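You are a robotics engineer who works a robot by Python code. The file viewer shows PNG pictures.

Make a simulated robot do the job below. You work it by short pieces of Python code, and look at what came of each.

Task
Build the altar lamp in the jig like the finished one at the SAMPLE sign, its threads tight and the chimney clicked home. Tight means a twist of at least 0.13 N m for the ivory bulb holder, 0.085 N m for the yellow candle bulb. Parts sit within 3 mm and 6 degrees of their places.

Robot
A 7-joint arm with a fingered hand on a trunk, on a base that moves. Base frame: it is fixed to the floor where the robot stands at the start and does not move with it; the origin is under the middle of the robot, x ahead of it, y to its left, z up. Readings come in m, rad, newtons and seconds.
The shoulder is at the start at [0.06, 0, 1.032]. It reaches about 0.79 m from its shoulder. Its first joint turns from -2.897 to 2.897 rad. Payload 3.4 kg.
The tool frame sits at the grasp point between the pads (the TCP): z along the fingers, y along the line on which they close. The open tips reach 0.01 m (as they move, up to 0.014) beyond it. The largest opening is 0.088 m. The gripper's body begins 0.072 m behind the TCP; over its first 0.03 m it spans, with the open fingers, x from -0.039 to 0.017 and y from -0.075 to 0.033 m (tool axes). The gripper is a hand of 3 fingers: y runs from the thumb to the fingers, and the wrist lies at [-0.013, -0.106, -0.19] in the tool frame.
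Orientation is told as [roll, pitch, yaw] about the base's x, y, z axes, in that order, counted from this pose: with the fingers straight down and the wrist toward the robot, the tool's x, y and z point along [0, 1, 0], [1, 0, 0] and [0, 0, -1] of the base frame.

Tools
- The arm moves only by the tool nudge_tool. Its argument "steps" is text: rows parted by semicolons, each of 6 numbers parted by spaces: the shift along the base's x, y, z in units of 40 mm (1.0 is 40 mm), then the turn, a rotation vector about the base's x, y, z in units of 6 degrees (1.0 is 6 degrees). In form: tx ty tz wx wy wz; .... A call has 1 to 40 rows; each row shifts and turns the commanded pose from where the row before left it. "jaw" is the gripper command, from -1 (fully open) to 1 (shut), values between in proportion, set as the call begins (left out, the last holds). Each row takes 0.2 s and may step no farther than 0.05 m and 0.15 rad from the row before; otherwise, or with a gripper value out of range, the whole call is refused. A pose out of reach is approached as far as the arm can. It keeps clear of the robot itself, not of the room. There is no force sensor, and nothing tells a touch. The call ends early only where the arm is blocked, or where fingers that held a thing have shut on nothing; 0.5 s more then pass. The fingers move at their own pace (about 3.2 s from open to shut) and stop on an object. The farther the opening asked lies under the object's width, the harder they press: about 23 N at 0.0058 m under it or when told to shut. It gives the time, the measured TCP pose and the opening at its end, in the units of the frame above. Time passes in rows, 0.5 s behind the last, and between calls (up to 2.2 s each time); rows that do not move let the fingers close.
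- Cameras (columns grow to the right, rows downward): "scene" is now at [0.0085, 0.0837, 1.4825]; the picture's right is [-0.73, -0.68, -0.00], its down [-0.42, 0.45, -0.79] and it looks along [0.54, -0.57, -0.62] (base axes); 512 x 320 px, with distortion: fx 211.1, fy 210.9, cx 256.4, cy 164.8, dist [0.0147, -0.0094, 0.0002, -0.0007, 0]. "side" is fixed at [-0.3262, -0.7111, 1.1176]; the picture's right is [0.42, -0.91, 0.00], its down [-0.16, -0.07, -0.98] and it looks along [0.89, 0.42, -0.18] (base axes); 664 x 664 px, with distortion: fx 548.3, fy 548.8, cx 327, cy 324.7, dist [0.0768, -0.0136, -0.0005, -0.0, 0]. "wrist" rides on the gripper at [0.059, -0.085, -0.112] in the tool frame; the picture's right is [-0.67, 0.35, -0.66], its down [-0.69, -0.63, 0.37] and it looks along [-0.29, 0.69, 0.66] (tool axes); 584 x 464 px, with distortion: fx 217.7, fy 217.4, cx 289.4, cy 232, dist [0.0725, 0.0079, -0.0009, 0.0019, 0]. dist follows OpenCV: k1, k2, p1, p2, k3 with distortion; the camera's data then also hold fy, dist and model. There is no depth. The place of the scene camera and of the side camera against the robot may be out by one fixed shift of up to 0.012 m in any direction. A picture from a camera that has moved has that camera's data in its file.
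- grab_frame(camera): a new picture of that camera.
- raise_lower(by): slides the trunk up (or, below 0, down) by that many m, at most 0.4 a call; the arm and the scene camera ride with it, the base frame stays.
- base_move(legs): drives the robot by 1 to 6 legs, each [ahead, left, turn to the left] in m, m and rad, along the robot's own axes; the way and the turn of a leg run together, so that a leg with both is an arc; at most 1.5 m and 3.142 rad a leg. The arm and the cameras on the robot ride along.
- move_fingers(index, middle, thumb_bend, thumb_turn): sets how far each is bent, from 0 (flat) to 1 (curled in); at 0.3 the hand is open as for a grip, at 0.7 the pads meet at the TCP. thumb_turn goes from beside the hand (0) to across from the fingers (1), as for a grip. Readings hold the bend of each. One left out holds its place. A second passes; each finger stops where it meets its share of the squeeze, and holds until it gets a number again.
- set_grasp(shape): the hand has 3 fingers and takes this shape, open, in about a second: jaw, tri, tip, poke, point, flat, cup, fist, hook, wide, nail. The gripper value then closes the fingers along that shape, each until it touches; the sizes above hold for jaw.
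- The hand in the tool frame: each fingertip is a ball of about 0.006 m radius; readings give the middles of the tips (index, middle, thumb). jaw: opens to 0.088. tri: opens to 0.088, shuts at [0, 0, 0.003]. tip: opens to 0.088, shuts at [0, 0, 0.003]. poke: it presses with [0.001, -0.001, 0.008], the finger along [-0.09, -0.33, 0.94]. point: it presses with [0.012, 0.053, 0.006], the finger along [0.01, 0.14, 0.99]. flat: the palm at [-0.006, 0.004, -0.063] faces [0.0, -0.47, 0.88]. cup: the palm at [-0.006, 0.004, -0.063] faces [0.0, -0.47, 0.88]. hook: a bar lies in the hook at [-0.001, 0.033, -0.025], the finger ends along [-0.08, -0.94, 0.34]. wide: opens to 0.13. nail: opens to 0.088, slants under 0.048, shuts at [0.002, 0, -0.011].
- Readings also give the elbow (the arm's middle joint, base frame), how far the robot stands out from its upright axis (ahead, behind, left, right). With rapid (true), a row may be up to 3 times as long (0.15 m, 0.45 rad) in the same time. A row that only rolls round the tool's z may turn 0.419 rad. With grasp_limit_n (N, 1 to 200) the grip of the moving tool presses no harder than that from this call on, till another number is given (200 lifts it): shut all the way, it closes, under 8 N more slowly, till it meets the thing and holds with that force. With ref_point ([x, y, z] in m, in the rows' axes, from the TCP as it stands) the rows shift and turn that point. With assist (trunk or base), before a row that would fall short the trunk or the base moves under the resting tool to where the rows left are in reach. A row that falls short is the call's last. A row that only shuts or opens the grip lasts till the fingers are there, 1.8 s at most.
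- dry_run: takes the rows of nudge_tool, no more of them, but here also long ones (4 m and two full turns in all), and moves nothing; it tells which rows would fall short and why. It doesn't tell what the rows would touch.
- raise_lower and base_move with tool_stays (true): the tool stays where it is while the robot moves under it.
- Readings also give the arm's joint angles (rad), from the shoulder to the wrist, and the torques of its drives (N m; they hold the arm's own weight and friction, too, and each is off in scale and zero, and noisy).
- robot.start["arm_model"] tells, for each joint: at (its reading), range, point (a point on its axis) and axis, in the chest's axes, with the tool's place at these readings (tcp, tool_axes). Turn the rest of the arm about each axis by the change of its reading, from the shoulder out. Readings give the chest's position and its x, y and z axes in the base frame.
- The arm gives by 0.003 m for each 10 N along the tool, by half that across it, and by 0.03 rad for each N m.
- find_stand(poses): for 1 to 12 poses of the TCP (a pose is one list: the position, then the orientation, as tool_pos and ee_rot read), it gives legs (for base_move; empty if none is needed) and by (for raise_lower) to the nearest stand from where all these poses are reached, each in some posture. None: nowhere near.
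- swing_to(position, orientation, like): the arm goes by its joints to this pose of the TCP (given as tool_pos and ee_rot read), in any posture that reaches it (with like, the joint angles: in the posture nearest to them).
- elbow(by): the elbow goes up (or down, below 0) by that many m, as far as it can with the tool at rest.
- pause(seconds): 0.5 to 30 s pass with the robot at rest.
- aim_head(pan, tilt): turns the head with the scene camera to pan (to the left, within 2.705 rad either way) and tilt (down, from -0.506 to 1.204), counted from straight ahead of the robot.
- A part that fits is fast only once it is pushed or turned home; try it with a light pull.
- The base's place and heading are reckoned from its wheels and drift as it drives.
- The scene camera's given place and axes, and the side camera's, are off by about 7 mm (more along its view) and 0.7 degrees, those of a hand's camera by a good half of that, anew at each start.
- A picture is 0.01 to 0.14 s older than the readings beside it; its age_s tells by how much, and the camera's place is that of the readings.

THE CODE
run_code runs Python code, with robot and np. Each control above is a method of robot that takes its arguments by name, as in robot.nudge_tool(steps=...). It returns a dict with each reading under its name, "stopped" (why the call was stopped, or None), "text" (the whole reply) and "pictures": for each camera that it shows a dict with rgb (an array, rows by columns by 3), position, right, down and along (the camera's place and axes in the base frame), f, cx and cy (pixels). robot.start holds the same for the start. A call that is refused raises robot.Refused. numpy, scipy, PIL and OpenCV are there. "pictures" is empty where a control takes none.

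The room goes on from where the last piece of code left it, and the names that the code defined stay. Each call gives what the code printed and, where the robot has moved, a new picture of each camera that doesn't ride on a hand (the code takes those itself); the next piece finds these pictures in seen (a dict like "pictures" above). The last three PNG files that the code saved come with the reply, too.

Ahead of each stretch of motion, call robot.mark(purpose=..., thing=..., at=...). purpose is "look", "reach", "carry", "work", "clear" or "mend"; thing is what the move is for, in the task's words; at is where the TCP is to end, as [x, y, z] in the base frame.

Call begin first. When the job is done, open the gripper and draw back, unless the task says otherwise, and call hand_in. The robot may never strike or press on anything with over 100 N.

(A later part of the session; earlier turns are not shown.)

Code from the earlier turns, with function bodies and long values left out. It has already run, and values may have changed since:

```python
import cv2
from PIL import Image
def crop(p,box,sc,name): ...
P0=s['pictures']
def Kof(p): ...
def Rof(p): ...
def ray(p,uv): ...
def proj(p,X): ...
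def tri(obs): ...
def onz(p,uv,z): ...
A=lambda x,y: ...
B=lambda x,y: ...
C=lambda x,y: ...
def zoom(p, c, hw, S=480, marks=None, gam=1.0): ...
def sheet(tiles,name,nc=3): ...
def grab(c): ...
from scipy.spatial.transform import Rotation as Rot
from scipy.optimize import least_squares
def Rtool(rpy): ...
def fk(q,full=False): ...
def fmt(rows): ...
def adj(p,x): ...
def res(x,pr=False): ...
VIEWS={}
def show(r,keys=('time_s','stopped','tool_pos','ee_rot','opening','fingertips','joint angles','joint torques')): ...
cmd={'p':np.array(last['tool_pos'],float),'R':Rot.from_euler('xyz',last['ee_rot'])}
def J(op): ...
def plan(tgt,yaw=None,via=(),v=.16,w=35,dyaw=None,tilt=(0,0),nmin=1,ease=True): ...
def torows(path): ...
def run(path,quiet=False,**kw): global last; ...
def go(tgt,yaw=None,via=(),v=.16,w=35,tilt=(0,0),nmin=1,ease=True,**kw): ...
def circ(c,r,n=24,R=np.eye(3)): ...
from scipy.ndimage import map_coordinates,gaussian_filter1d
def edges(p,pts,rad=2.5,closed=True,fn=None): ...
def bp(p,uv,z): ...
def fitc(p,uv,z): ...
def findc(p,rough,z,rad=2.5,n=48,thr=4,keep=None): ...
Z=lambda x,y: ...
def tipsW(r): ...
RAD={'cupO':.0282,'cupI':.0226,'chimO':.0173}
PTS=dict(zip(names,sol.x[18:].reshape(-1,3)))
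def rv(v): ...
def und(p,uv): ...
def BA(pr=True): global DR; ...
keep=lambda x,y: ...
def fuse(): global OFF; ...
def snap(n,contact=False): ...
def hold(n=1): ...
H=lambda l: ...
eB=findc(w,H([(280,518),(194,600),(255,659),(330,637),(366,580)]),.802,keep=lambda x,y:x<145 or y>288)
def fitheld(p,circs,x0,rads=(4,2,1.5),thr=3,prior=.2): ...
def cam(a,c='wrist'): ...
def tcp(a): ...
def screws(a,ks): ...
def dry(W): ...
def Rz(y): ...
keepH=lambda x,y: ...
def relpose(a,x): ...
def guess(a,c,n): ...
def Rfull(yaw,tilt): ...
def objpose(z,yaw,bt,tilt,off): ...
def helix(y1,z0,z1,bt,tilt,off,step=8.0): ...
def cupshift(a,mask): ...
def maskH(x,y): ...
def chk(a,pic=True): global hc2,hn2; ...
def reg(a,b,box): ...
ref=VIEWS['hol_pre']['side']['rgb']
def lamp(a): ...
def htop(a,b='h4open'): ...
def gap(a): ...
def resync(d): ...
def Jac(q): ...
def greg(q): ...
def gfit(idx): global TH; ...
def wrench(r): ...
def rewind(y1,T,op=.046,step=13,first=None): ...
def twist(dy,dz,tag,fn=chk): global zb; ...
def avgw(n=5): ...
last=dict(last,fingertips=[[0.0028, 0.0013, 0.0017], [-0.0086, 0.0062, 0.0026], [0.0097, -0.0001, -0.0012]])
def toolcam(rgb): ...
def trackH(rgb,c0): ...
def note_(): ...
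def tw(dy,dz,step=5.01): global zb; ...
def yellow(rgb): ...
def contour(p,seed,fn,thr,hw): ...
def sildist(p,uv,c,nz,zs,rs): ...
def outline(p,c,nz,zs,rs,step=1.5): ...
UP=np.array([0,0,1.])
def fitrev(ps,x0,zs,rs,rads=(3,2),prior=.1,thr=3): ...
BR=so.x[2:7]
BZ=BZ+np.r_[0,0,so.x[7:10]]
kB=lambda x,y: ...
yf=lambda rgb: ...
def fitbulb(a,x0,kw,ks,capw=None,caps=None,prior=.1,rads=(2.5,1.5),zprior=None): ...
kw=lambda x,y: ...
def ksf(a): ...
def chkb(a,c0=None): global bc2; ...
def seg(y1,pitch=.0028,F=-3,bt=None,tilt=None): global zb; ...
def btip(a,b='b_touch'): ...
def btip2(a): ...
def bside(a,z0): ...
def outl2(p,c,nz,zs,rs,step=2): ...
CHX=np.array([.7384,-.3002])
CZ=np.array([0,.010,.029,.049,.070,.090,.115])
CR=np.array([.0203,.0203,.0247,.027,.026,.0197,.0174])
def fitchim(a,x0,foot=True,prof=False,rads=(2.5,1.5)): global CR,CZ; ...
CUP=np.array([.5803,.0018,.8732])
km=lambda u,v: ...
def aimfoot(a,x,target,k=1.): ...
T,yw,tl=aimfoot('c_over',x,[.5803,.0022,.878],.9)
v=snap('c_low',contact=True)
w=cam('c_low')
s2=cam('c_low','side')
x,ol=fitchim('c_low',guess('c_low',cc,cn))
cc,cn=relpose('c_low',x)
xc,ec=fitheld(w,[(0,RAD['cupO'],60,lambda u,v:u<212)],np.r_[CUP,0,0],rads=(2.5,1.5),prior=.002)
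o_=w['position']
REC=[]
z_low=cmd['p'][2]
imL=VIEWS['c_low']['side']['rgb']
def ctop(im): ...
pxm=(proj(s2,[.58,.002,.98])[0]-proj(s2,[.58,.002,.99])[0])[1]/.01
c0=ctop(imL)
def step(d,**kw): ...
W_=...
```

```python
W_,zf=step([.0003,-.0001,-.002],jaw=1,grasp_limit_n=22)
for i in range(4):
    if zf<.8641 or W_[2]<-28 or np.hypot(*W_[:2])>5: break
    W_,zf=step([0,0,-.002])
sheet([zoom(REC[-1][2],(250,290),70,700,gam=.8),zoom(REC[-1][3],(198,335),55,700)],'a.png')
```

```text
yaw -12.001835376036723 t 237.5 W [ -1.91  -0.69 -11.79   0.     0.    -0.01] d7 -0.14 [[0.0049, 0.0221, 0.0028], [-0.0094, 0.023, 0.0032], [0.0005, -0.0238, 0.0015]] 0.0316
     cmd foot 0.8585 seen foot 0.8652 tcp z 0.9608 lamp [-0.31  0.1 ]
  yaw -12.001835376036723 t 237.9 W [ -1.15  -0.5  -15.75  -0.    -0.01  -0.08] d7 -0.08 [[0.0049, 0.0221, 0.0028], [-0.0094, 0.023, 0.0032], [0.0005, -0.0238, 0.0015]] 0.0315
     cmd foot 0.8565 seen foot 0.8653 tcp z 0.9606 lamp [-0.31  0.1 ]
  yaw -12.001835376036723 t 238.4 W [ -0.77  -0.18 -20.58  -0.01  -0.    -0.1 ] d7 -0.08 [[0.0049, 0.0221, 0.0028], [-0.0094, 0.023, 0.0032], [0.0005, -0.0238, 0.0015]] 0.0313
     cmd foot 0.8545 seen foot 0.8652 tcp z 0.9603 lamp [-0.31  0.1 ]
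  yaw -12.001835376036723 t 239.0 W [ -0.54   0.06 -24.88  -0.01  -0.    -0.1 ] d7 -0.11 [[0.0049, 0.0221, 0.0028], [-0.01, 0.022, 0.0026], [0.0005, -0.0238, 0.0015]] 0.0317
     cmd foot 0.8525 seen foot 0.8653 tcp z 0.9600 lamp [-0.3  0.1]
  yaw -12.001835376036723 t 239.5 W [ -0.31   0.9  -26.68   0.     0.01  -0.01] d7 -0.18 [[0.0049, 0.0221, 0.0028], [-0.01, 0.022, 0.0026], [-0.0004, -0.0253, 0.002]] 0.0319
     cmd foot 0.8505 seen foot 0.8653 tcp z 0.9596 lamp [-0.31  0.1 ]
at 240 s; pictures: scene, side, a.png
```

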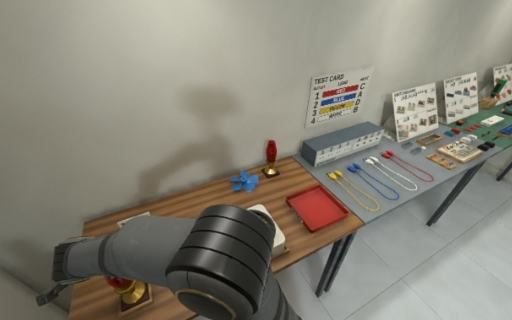

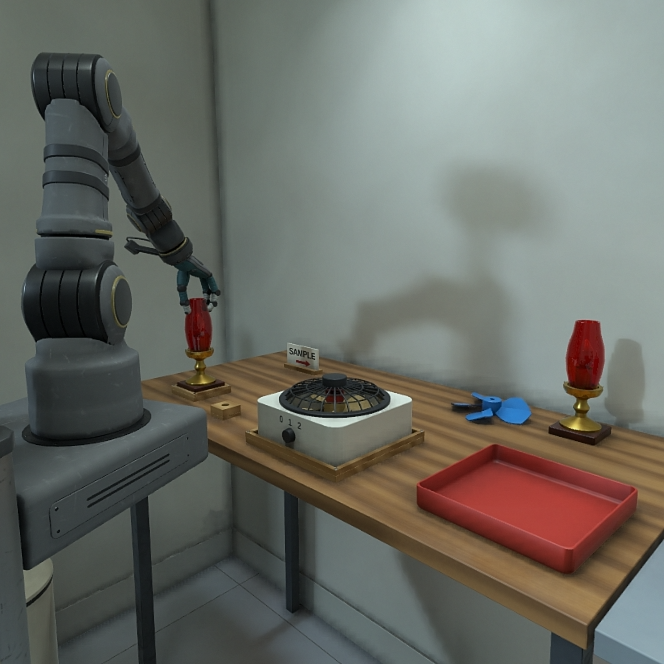

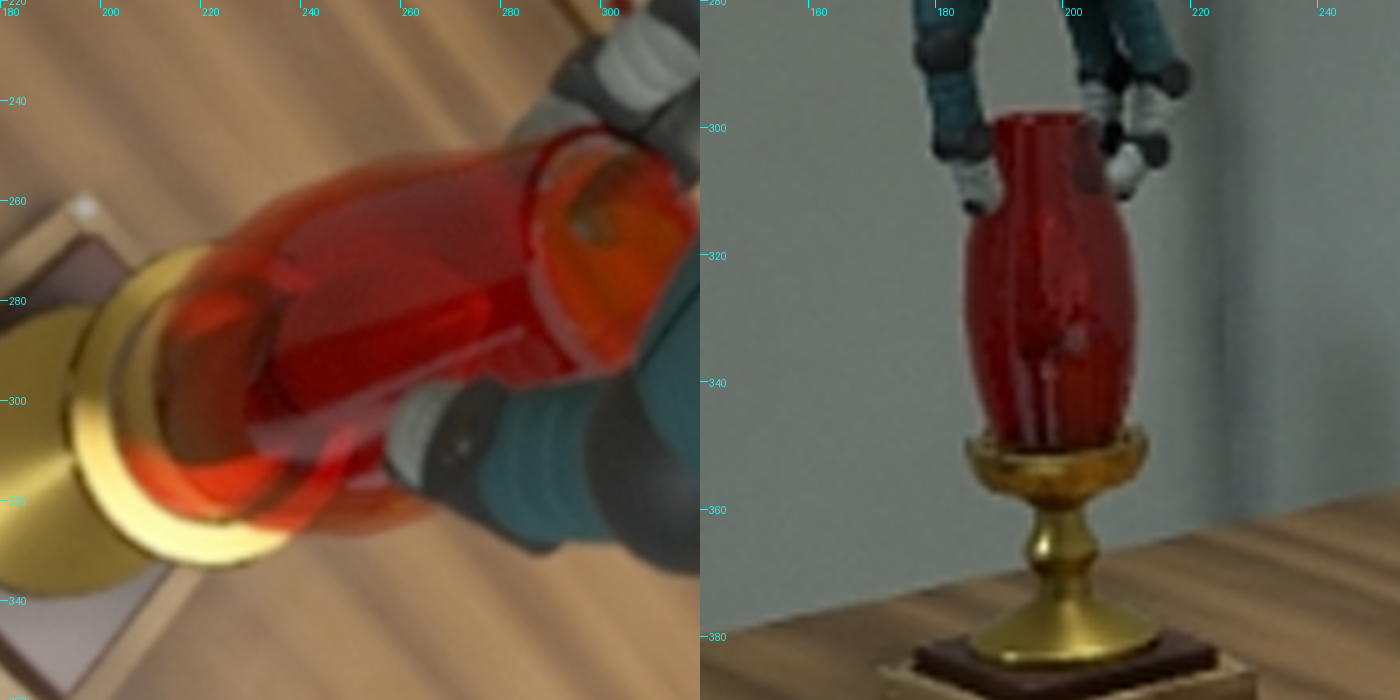

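```python
sp=cam('c_low','side');spS=dict(sp,rgb=np.mean([VIEWS[a]['side']['rgb'].astype(float) for a in list(VIEWS)[-30:]],0).round().astype(np.uint8))
spM=dict(sp,rgb=np.mean([r[3].astype(float) for r in REC[-5:]],0).round().astype(np.uint8))
# plinth corners of the sample: wrist (cup_pre) + side
wp=cam('cup_pre');wa=cam('cup_at')
sheet([zoom(spS,(580,415),36,720),zoom(wp,(412,380),45,720,gam=.6),zoom(spS,(585,352),42,720),zoom(spM,(198,325),32,720)],'a.png',2)
for a in('cup_way',):
    w_=cam(a);c,r,m=fitc(w_,eB,.802)
    for z in(.800,.802,.804,.806): print(z,fitc(w_,eB,z)[:2])
```

```text
0.8 (array([0.5819, 0.0017, 0.8   ]), np.float64(0.0319332358596919))
0.802 (array([0.5814, 0.0019, 0.802 ]), np.float64(0.03167713125979805))
0.804 (array([0.581 , 0.0021, 0.804 ]), np.float64(0.03142102695766884))
0.806 (array([0.5805, 0.0022, 0.806 ]), np.float64(0.031164922960594917))
at 240 s; pictures: a.png
```

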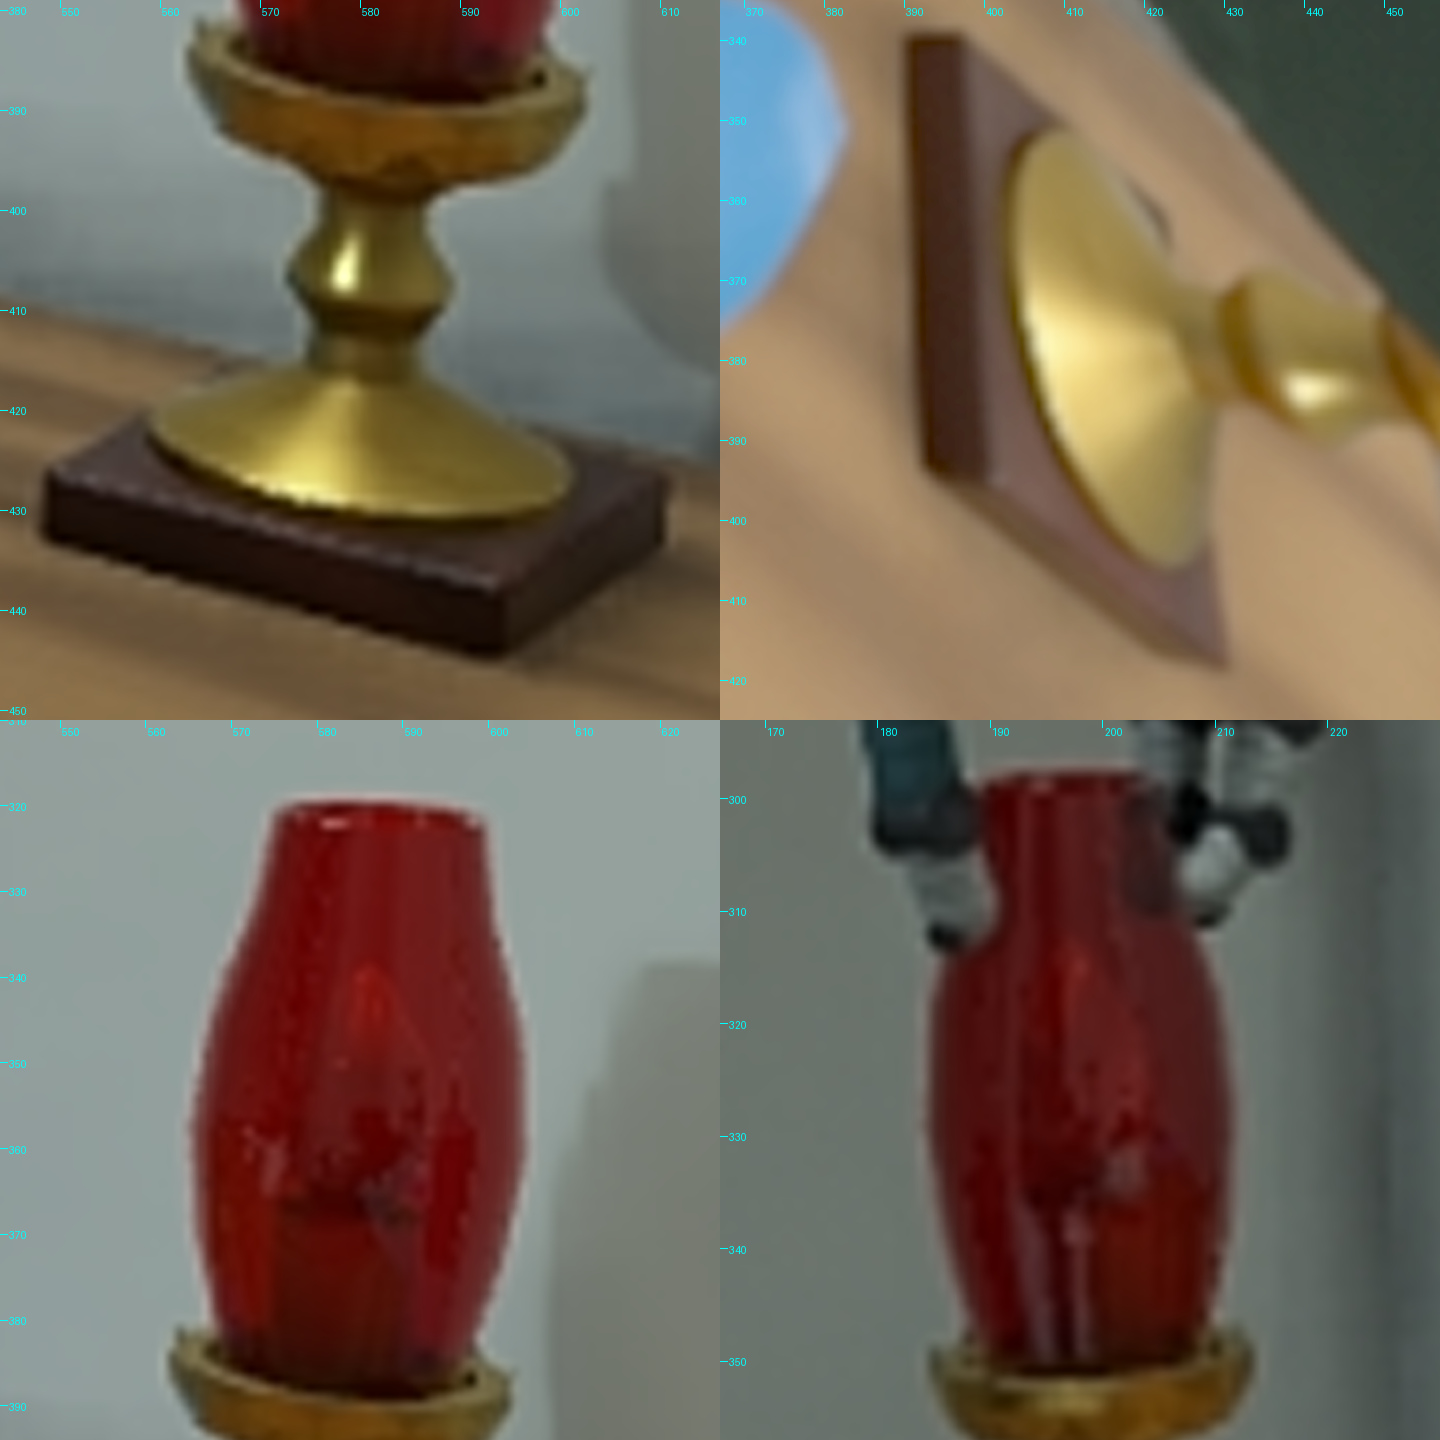

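```python
def cres(p,e,c,r):
    X=bp(p,e,c[2]);v_=X-c;L=np.linalg.norm(v_,axis=1);q=proj(p,c+v_*(r/L)[:,None]);t=proj(p,c+v_*(r/L)[:,None]+np.cross(UP,v_)*1e-3)-q;t/=np.linalg.norm(t,axis=1)[:,None];d=e-q
    return d[:,0]*t[:,1]-d[:,1]*t[:,0]
ew=np.array([(408,351.2),(403.5,358),(403.6,372),(408,387),(416,401),(423,406.3),(427.2,401)]);es=np.array([(559.2,420.5),(563,425),(572,428.6),(585,430.8),(596,430.4),(601.3,427)])
x=np.array([.64,-.72,.80])
for it in range(3):
    x=least_squares(lambda c:np.r_[cres(wp,ew,c,.0312),cres(spS,es,c,.0312)],x,x_scale=.001,loss='soft_l1',f_scale=.3).x;print(x)
    o=proj(wp,circ(x,.0312,48));e,st=edges(wp,o,1.5);ew=e[(st>3)&(o[:,0]<408+(o[:,1]-351)*.33)]
    o=proj(spS,circ(x,.0312,48));e,st=edges(spS,o,1.2);es=e[(st>3)&(o[:,1]>420.5+(o[:,0]-559)*.15)]
SXY=x[:2]
def hgt(p,xy,r,z,front,fn=None,wid=.6):
    dv=np.array(xy)-p['position'][:2];dv/=np.linalg.norm(dv)
    for it in range(3):
        X=circ(np.r_[xy,z],r,96);o=proj(p,X);e,st=edges(p,o,1.2,fn=fn);s_=((X[:,:2]-xy)@dv)/r*(-1 if front else 1);e=e[(st>2)&(s_>wid)]
        z=least_squares(lambda t:cres(p,e,np.r_[xy,t[0]],r),[z],x_scale=.001,loss='soft_l1',f_scale=.2).x[0]
    return z
for nm,p,xy,dz in[('sample',spS,SXY,x[2]-.8045),('mine',spM,np.array([.5802,.002]),0)]:
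    zs=[hgt(p,xy,.0312,.8045+dz,True),hgt(p,xy,.0286,.8732+dz,True),hgt(p,xy,.0228,.8732+dz,True),hgt(p,xy,.0174,.9795+dz,False,wid=.8)]
    print(nm,np.array(zs),'foot->cup',zs[1]-zs[0],zs[2]-zs[0],'cup->top',zs[3]-zs[1],zs[3]-zs[2],'foot->top',zs[3]-zs[0])
    mk=np.concatenate([proj(p,circ(np.r_[xy,z],r,36)) for z,r in zip(zs,(.0312,.0286,.0228,.0174))]+[outline(p,np.r_[xy,.9204+zs[2]-.8732],UP,BZ,BR,2)])
    zoom(p,proj(p,np.r_[xy,.885])[0],62 if nm=='sample' else 48,900,mk).save(nm+'.png')
```

```text
[ 0.6501 -0.7192  0.7972]
[ 0.6503 -0.7199  0.798 ]
[ 0.6503 -0.7197  0.798 ]
Traceback (most recent call last):
  File "code75", line 16, in hgt
    z=least_squares(lambda t:cres(p,e,np.r_[xy,t[0]],r),[z],x_scale=.001,loss='soft_l1',f_scale=.2).x[0]
      ~~~~~~~~~~~~~^^^^^^^^^^^^^^^^^^^^^^^^^^^^^^^^^^^^^^^^^^^^^^^^^^^^^^^^^^^^^^^^^^^^^^^^^^^^^^^^
  File "code75", line 16, in <lambda>
    z=least_squares(lambda t:cres(p,e,np.r_[xy,t[0]],r),[z],x_scale=.001,loss='soft_l1',f_scale=.2).x[0]
                             ~~~~^^^^^^^^^^^^^^^^^^^^^^
  File "code75", line 3, in cres
    X=bp(p,e,c[2]);v_=X-c;L=np.linalg.norm(v_,axis=1);q=proj(p,c+v_*(r/L)[:,None]);t=proj(p,c+v_*(r/L)[:,None]+np.cross(UP,v_)*1e-3)-q;t/=np.linalg.norm(t,axis=1)[:,None];d=e-q
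  File "code11", line 20, in bp
    n=cv2.undistortPointsIter(uv,Kof(p),np.array(p['dist'],float),None,None,(3,50,1e-10))[:,0]
      ~~~~~~~~~~~~~~~~~~~~~~~^^^^^^^^^^^^^^^^^^^^^^^^^^^^^^^^^^^^^^^^^^^^^^^^^^^^^^^^^^^^
cv2.error: OpenCV(4.12.0) /io/opencv/modules/calib3d/src/undistort.dispatch.cpp:347: error: (-215:Assertion failed) CV_IS_MAT(_src) && CV_IS_MAT(_dst) && (_src->rows == 1 || _src->cols == 1) && (_dst->rows == 1 || _dst->cols == 1) && _src->cols + _src->rows - 1 == _dst->rows + _dst->cols - 1 && (CV_MAT_TYPE(_src->type) == CV_32FC2 || CV_MAT_TYPE(_src->type) == CV_64FC2) && (CV_MAT_TYPE(_dst->type) == CV_32FC2 || CV_MAT_TYPE(_dst->type) == CV_64FC2) in function 'cvUndistortPointsInternal'
at 240 s; pictures: none, as the robot has not moved
```

```python
def scan(p,xy,r,z,front,span=.005,wid=.6):
    dv=np.array(xy)-p['position'][:2];dv/=np.linalg.norm(dv);zz=np.arange(z-span,z+span,.0001);pr=[]
    im=p['rgb'].astype(float);u=proj(p,np.r_[xy,z])[0].astype(int);sub=im[u[1]-30:u[1]+30,u[0]-35:u[0]+35]
    big=cv2.warpAffine(sub,np.array([[10.,0,0],[0,10,0]]),(700,600),flags=cv2.INTER_CUBIC)
    for t in zz:
        X=circ(np.r_[xy,t],r,120);s_=((X[:,:2]-xy)@dv)/r*(-1 if front else 1);o=(proj(p,X[s_>wid])-[u[0]-35,u[1]-30])*10
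        pr.append([map_coordinates(big[...,k],[o[:,1],o[:,0]],order=1).mean() for k in range(3)])
    g=gaussian_filter1d(np.array(pr),5,axis=0,order=1,mode='nearest');m=np.linalg.norm(g,axis=1)
    pk=[i for i in range(1,len(m)-1) if m[i]>m[i-1] and m[i]>=m[i+1] and m[i]>.35*m.max()]
    return [(round(float(zz[i]),4),round(float(m[i]*np.sign(g[i,1])),2)) for i in pk]
for nm,p,xy,dz in[('sample',spS,SXY,-.005),('mine',spM,np.array([.5802,.002]),0)]:
    print(nm)
    print(' foot',scan(p,xy,.0312,.803+dz,True));print(' cupO',scan(p,xy,.0286,.8732+dz,True));print(' cupI',scan(p,xy,.0228,.8732+dz,True));print(' top',scan(p,xy,.0174,.9795+dz,False,wid=.8));print(' tip',scan(p,xy,.001,.950+dz,False,wid=-1))
    mk=np.concatenate([proj(p,circ(np.r_[xy,z+dz],r,36)) for z,r in zip((.803,.8732,.8732,.9803),(.0312,.0286,.0228,.0174))]+[outline(p,np.r_[xy,.9204+dz],UP,BZ,BR,2)])
    zoom(p,proj(p,np.r_[xy,.885])[0],62 if nm=='sample' else 48,900,mk).save(nm+'.png')
```

```text
sample
 foot [(0.7975, 7.79)]
 cupO [(0.8651, -3.96)]
 cupI [(0.8637, -3.04)]
 top [(0.9698, 2.34), (0.9711, -1.32)]
 tip [(0.9408, -0.93)]
mine
 foot [(0.8013, 1.22), (0.8044, -1.47), (0.8074, 3.44)]
 cupO [(0.8726, 1.16), (0.8754, -3.15)]
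 cupI [(0.8738, -3.99)]
 top [(0.9796, 4.83)]
 tip [(0.9469, -0.62), (0.9509, -0.55)]
at 240 s; pictures: sample.png, mine.png
```

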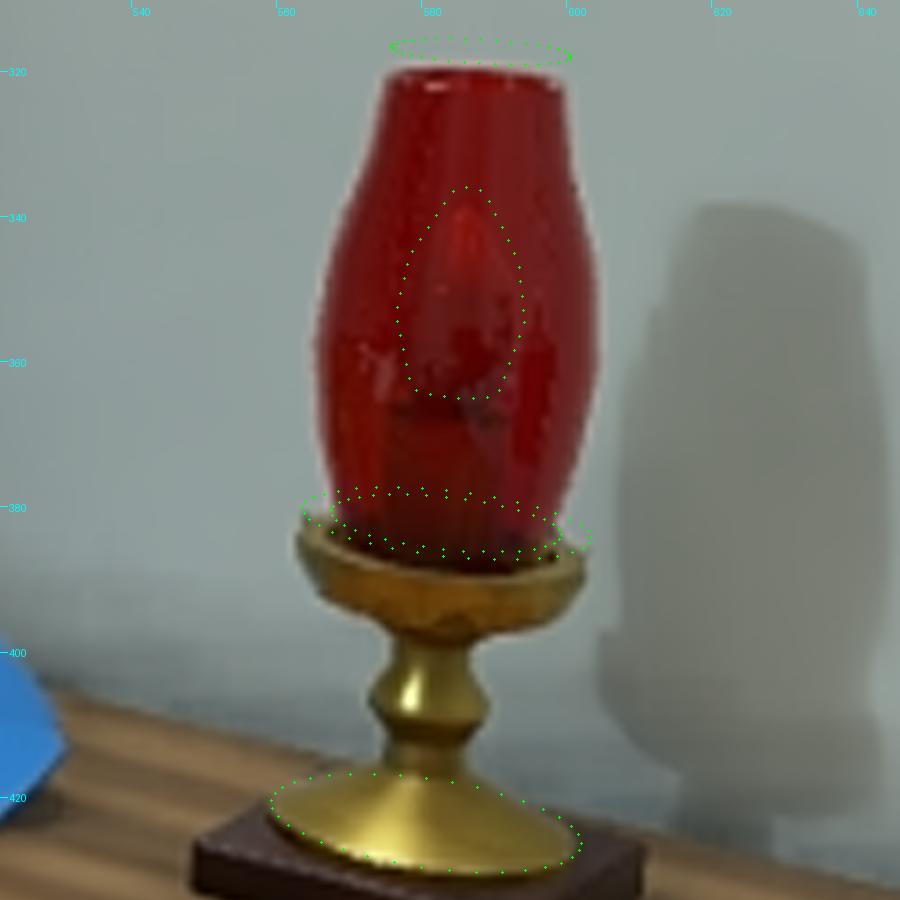

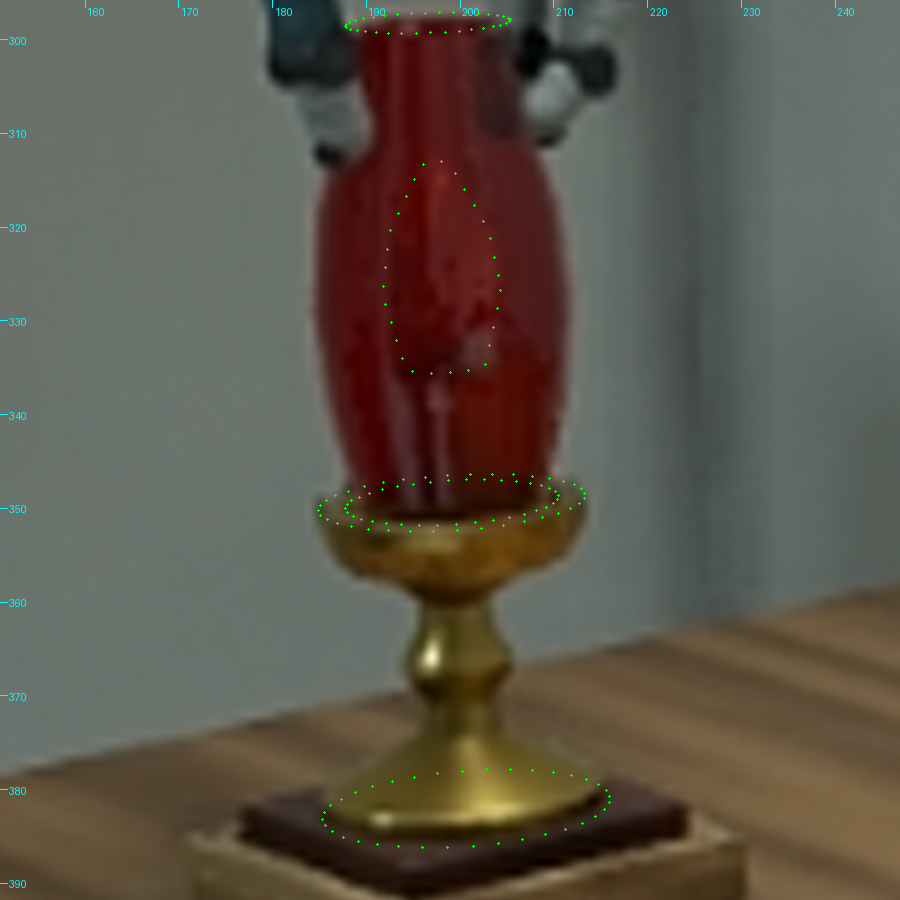

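```python
for nm,p,xy,dz in[('sample',spS,SXY,-.010),('mine',spM,np.array([.5802,.002]),0)]:
    print(nm,' cupI',scan(p,xy,.0228,.8732+dz,True),' top',scan(p,xy,.0174,.9795+dz,False,wid=.8),scan(p,xy,.0174,.9795+dz,False,wid=.6))
print('on table: top',scan(dict(sp,rgb=VIEWS['b4open']['side']['rgb']),CHX,.0174,.896,False,wid=.7),'holder bottom',PTS['holder bot'][2])
so_=dict(sp,rgb=VIEWS['c_over']['side']['rgb'])
print('in air: top',scan(so_,np.array([.580,.003]),.0174,1.080,False,wid=.8),'bottom',scan(so_,np.array([.5815,.004]),.0205,.965,True,wid=.6))
```

```text
sample  cupI [(0.8607, 2.02), (0.8631, -4.84)]  top [(0.9687, 9.27)] [(0.9687, 8.93)]
mine  cupI [(0.8738, -3.99)]  top [(0.9796, 4.83)] [(0.9795, 4.69)]
on table: top [(0.8959, 5.35)] holder bottom 0.7812429228571313
in air: top [(1.0803, 5.4)] bottom [(0.9647, -4.76)]
at 240 s; pictures: none, as the robot has not moved
```

```python
W_,zf=step([0,0,.0105])
for i in range(3):
    dz=float(np.clip((4.5-W_[2])/2300,.001,.004));W_,zf=step([0,0,dz])
    if W_[2]>3.2 or zf>.8665: break
print(reg(ref,REC[-1][3],(174,372,216,390)))
sheet([zoom(REC[-1][2],(250,290),70,700,gam=.8),zoom(REC[-1][3],(198,345),58,700)],'a.png')
```

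```text
yaw -12.001835376036723 t 240.8 W [-0.09 -0.03 -5.56 -0.01  0.01  0.02] d7 -0.07 [[0.0049, 0.0221, 0.0028], [-0.009, 0.0228, 0.0034], [-0.0004, -0.0253, 0.002]] 0.0317
     cmd foot 0.8610 seen foot 0.8652 tcp z 0.9611 lamp [-0.3   0.09]
  yaw -12.001835376036723 t 241.5 W [-0.48 -0.53 -0.02 -0.01  0.01  0.04] d7 -0.07 [[0.0049, 0.0221, 0.0028], [-0.009, 0.0228, 0.0034], [-0.0003, -0.0243, 0.0017]] 0.0312
     cmd foot 0.8650 seen foot 0.8653 tcp z 0.9611 lamp [-0.31  0.08]
  yaw -12.001835376036723 t 242.2 W [ 0.01 -0.57  4.1  -0.01  0.   -0.02] d7 0.02 [[0.0049, 0.0221, 0.0028], [-0.009, 0.0228, 0.0034], [-0.0003, -0.0243, 0.0017]] 0.0306
     cmd foot 0.8670 seen foot 0.8653 tcp z 0.9616 lamp [-0.27  0.08]
[-0.2771  0.0353]
at 242 s; pictures: scene, side, a.png
```

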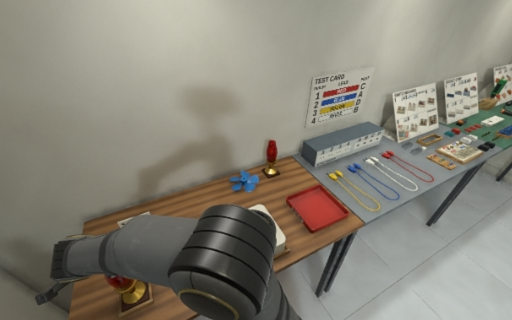

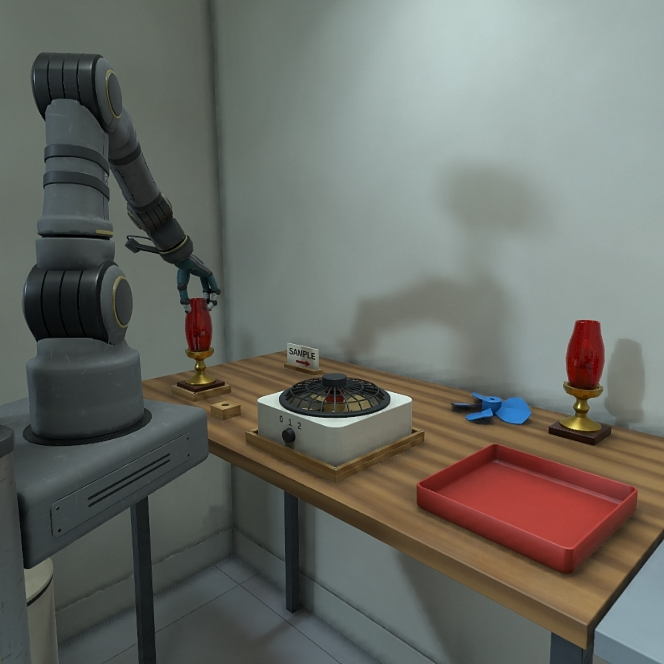

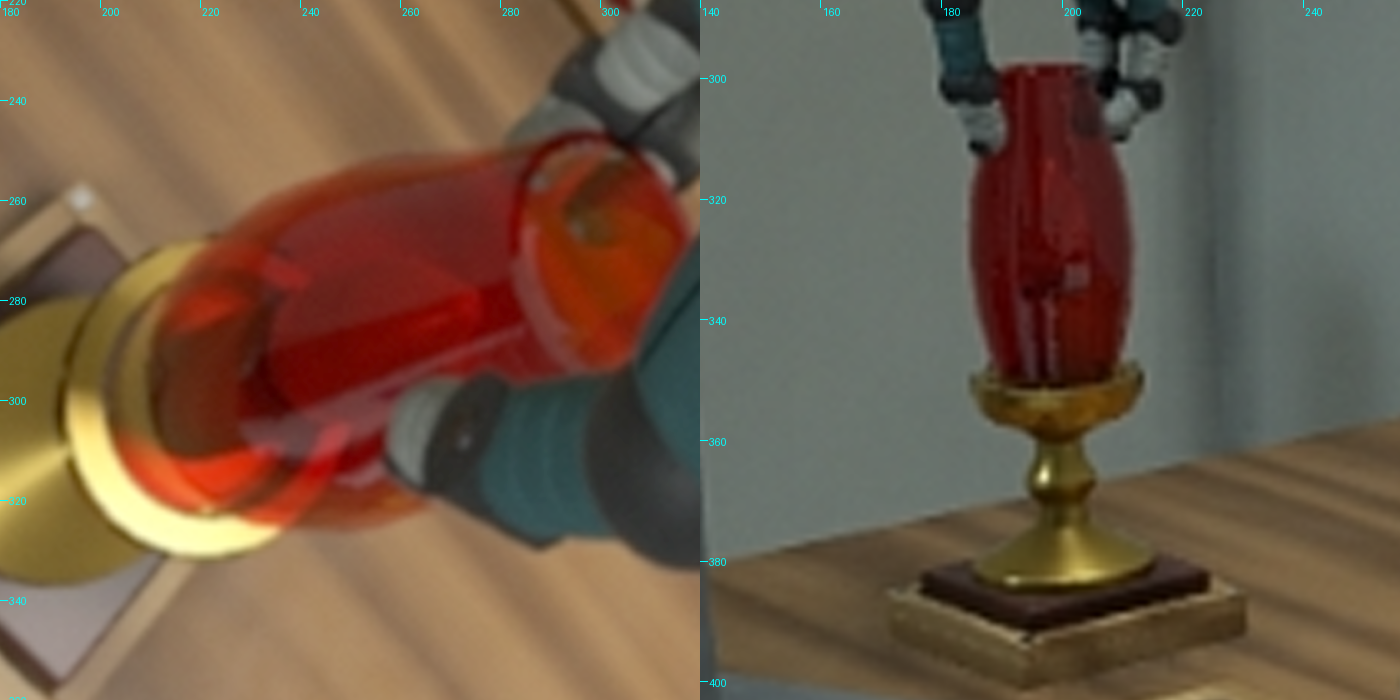

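```python
robot.mark(purpose='clear',thing='red chimney',at=[.55,-.09,1.07])
pa=plan(cmd['p']+[0,0,-.002],cmd['yaw'],tilt=cmd['tilt']);run(pa+[pa[-1]]*3,jaw=-1)
assert last['opening']>.052,last['opening']
P=cmd['p'].copy()
pa=plan([.555,-.085,1.07],-8,via=[P+[0,0,.09],P+[0,0,.108]],v=.13)
r=robot.dry_run(steps=fmt(torows(pa)[0]));print(r['text']);print(np.array([a[0] for a in pa]))
assert 'fall short' not in r['text'] and all(np.hypot(*(a[0]-P)[:2])<.004 or a[0][2]>1.0 for a in pa)
run(pa)
v=snap('end',contact=True);lamp('end');w=cam('end');p=cam('end','side');xy=np.array([.5802,.002])
print('cupI',scan(p,xy,.0228,.8732,True),'top',scan(p,xy,.0174,.9795,False,wid=.8))
findc(w,proj(w,circ(np.r_[xy,.9796],.0174)),.9796,rad=3)
sheet([zoom(p,(198,345),58,650,outl2(p,np.r_[xy,.8645],UP,CZ,CR,3)),zoom(p,(584,382),70,650)],'a.png');crop(w,(0,0,584,464),2,'b.png')
d=np.abs(v['side']['rgb'].astype(int)-P0['side']['rgb']).max(2);Image.fromarray(np.clip(d*4,0,255).astype(np.uint8)).save('c.png')
```

```text
t 243.5 stop None pos [0.579, 0.0024, 0.9614] yaw -12.0 err mm [-0.7 -1.  -0.9] mrad [-2.  1. -5.] open 0.0813 tq [-0.03, -7.06, -0.24, -4.94, -0.28, -0.21, 0.05]
every row is in reach
fingertips at the last pose, as now bent (base frame): [[0.602, -0.087, 1.067], [0.602, -0.102, 1.066], [0.506, -0.078, 1.069]]
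[[ 0.5797  0.0034  0.971 ]
 [ 0.5797  0.0033  0.9886]
 [ 0.5794  0.0024  1.0136]
 [ 0.5782 -0.0019  1.0382]
 [ 0.5744 -0.0157  1.0582]
 [ 0.5681 -0.0381  1.0669]
 [ 0.5614 -0.0621  1.0695]
 [ 0.557  -0.0778  1.07  ]
 [ 0.555  -0.085   1.07  ]]
t 246.1 stop None pos [0.552, -0.0866, 1.0688] yaw -8.0 err mm [-3.  -1.6 -1.2] mrad [-3. -4. -6.] open 0.087 tq [-0.33, -4.45, -0.03, -5.27, -0.09, -0.48, 0.08]
end fused [ 0.553  -0.0861  1.0686] tool-cmd [-3.  -1.6 -1.2] cam-cmd [-1.  -0.6 -1.6] OFF [ 0.6 -0.7  0.4]
end cup px [-0.31  0.13] foot px [-0.24  0.06]
cupI [(0.8737, -3.87)] top [(0.9795, 4.72)]
circle [0.5795 0.0018 0.9796] r 0.0164 res mm 0.29 43
at 246 s; pictures: scene, side, a.png, b.png, c.png
```

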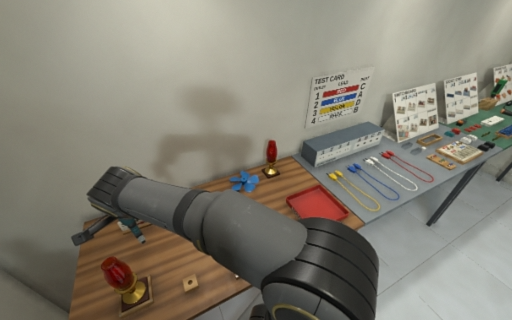

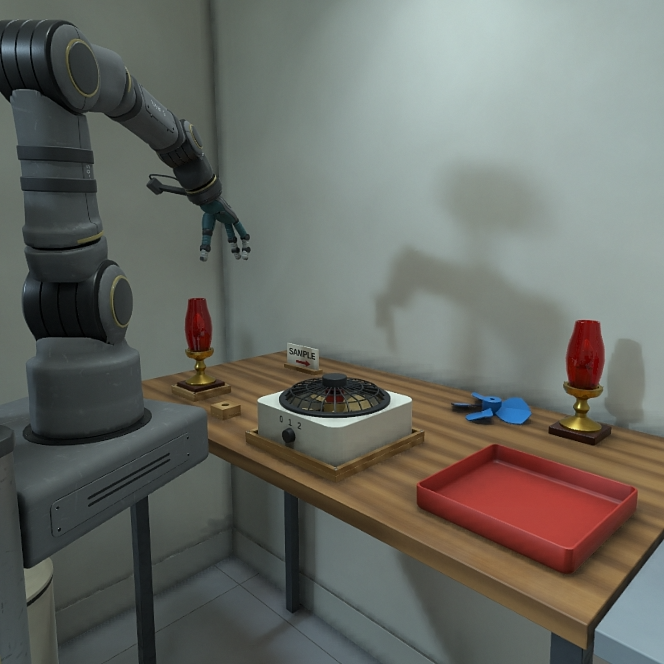

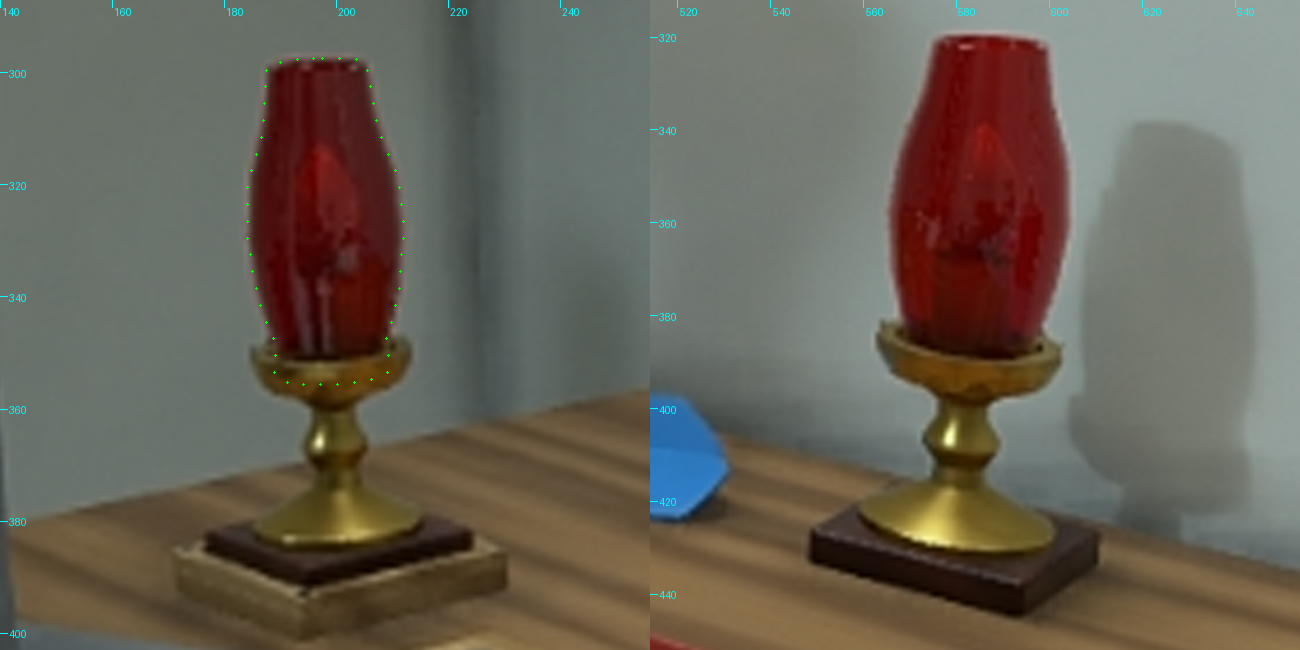

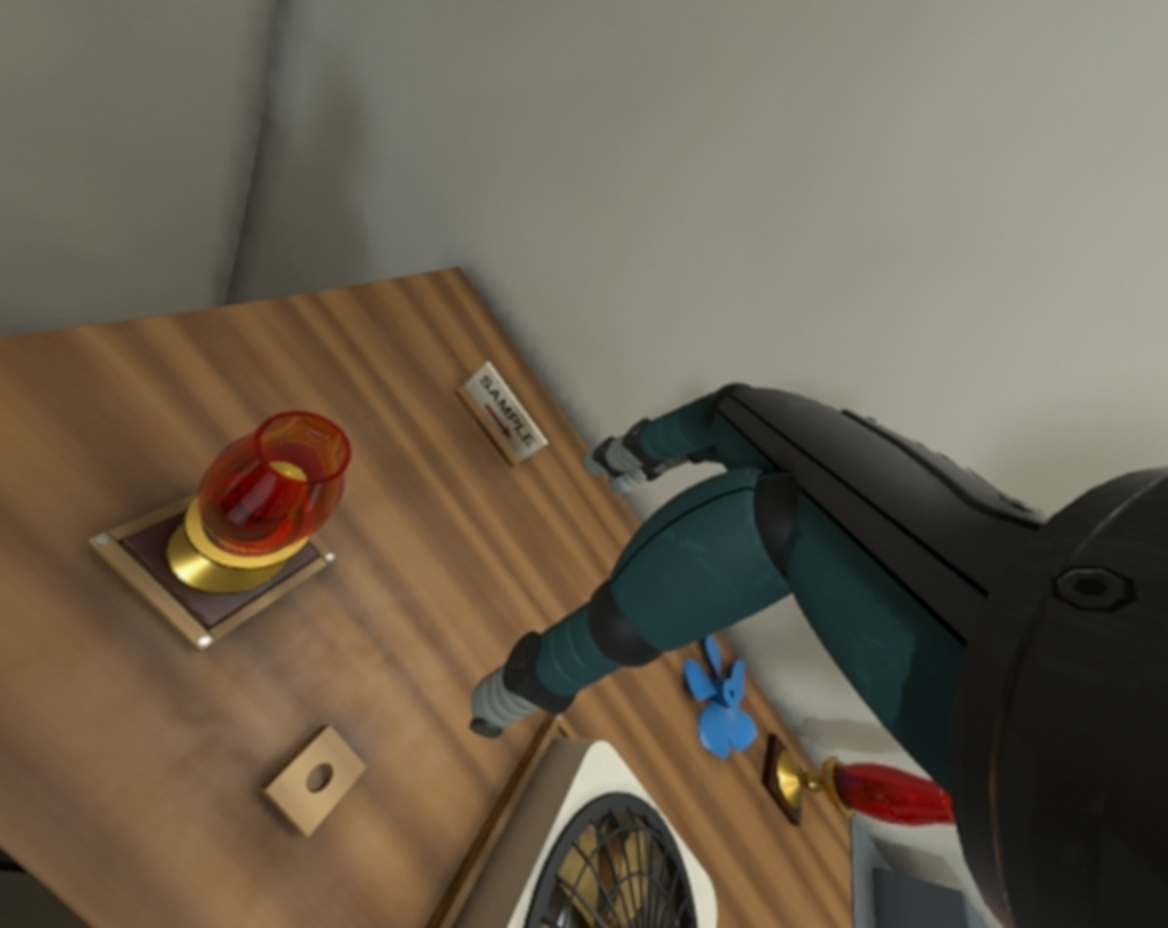

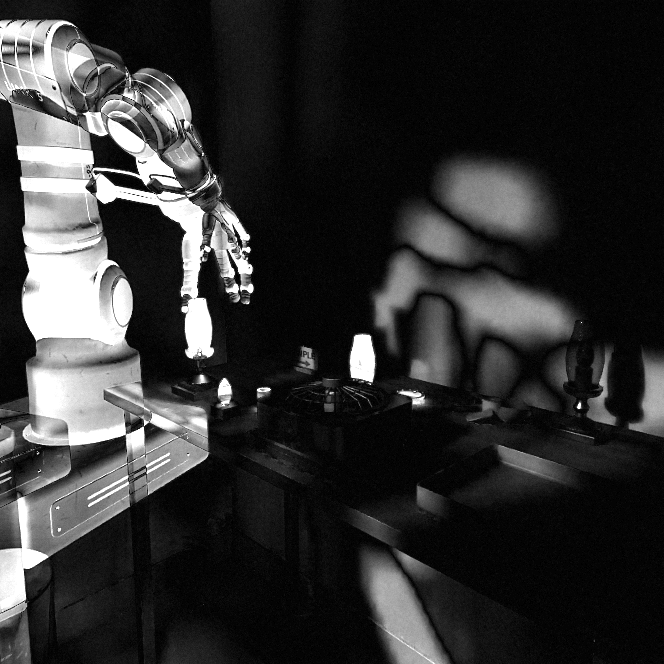

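Request:
hand_in()

```text
Handed in.
```

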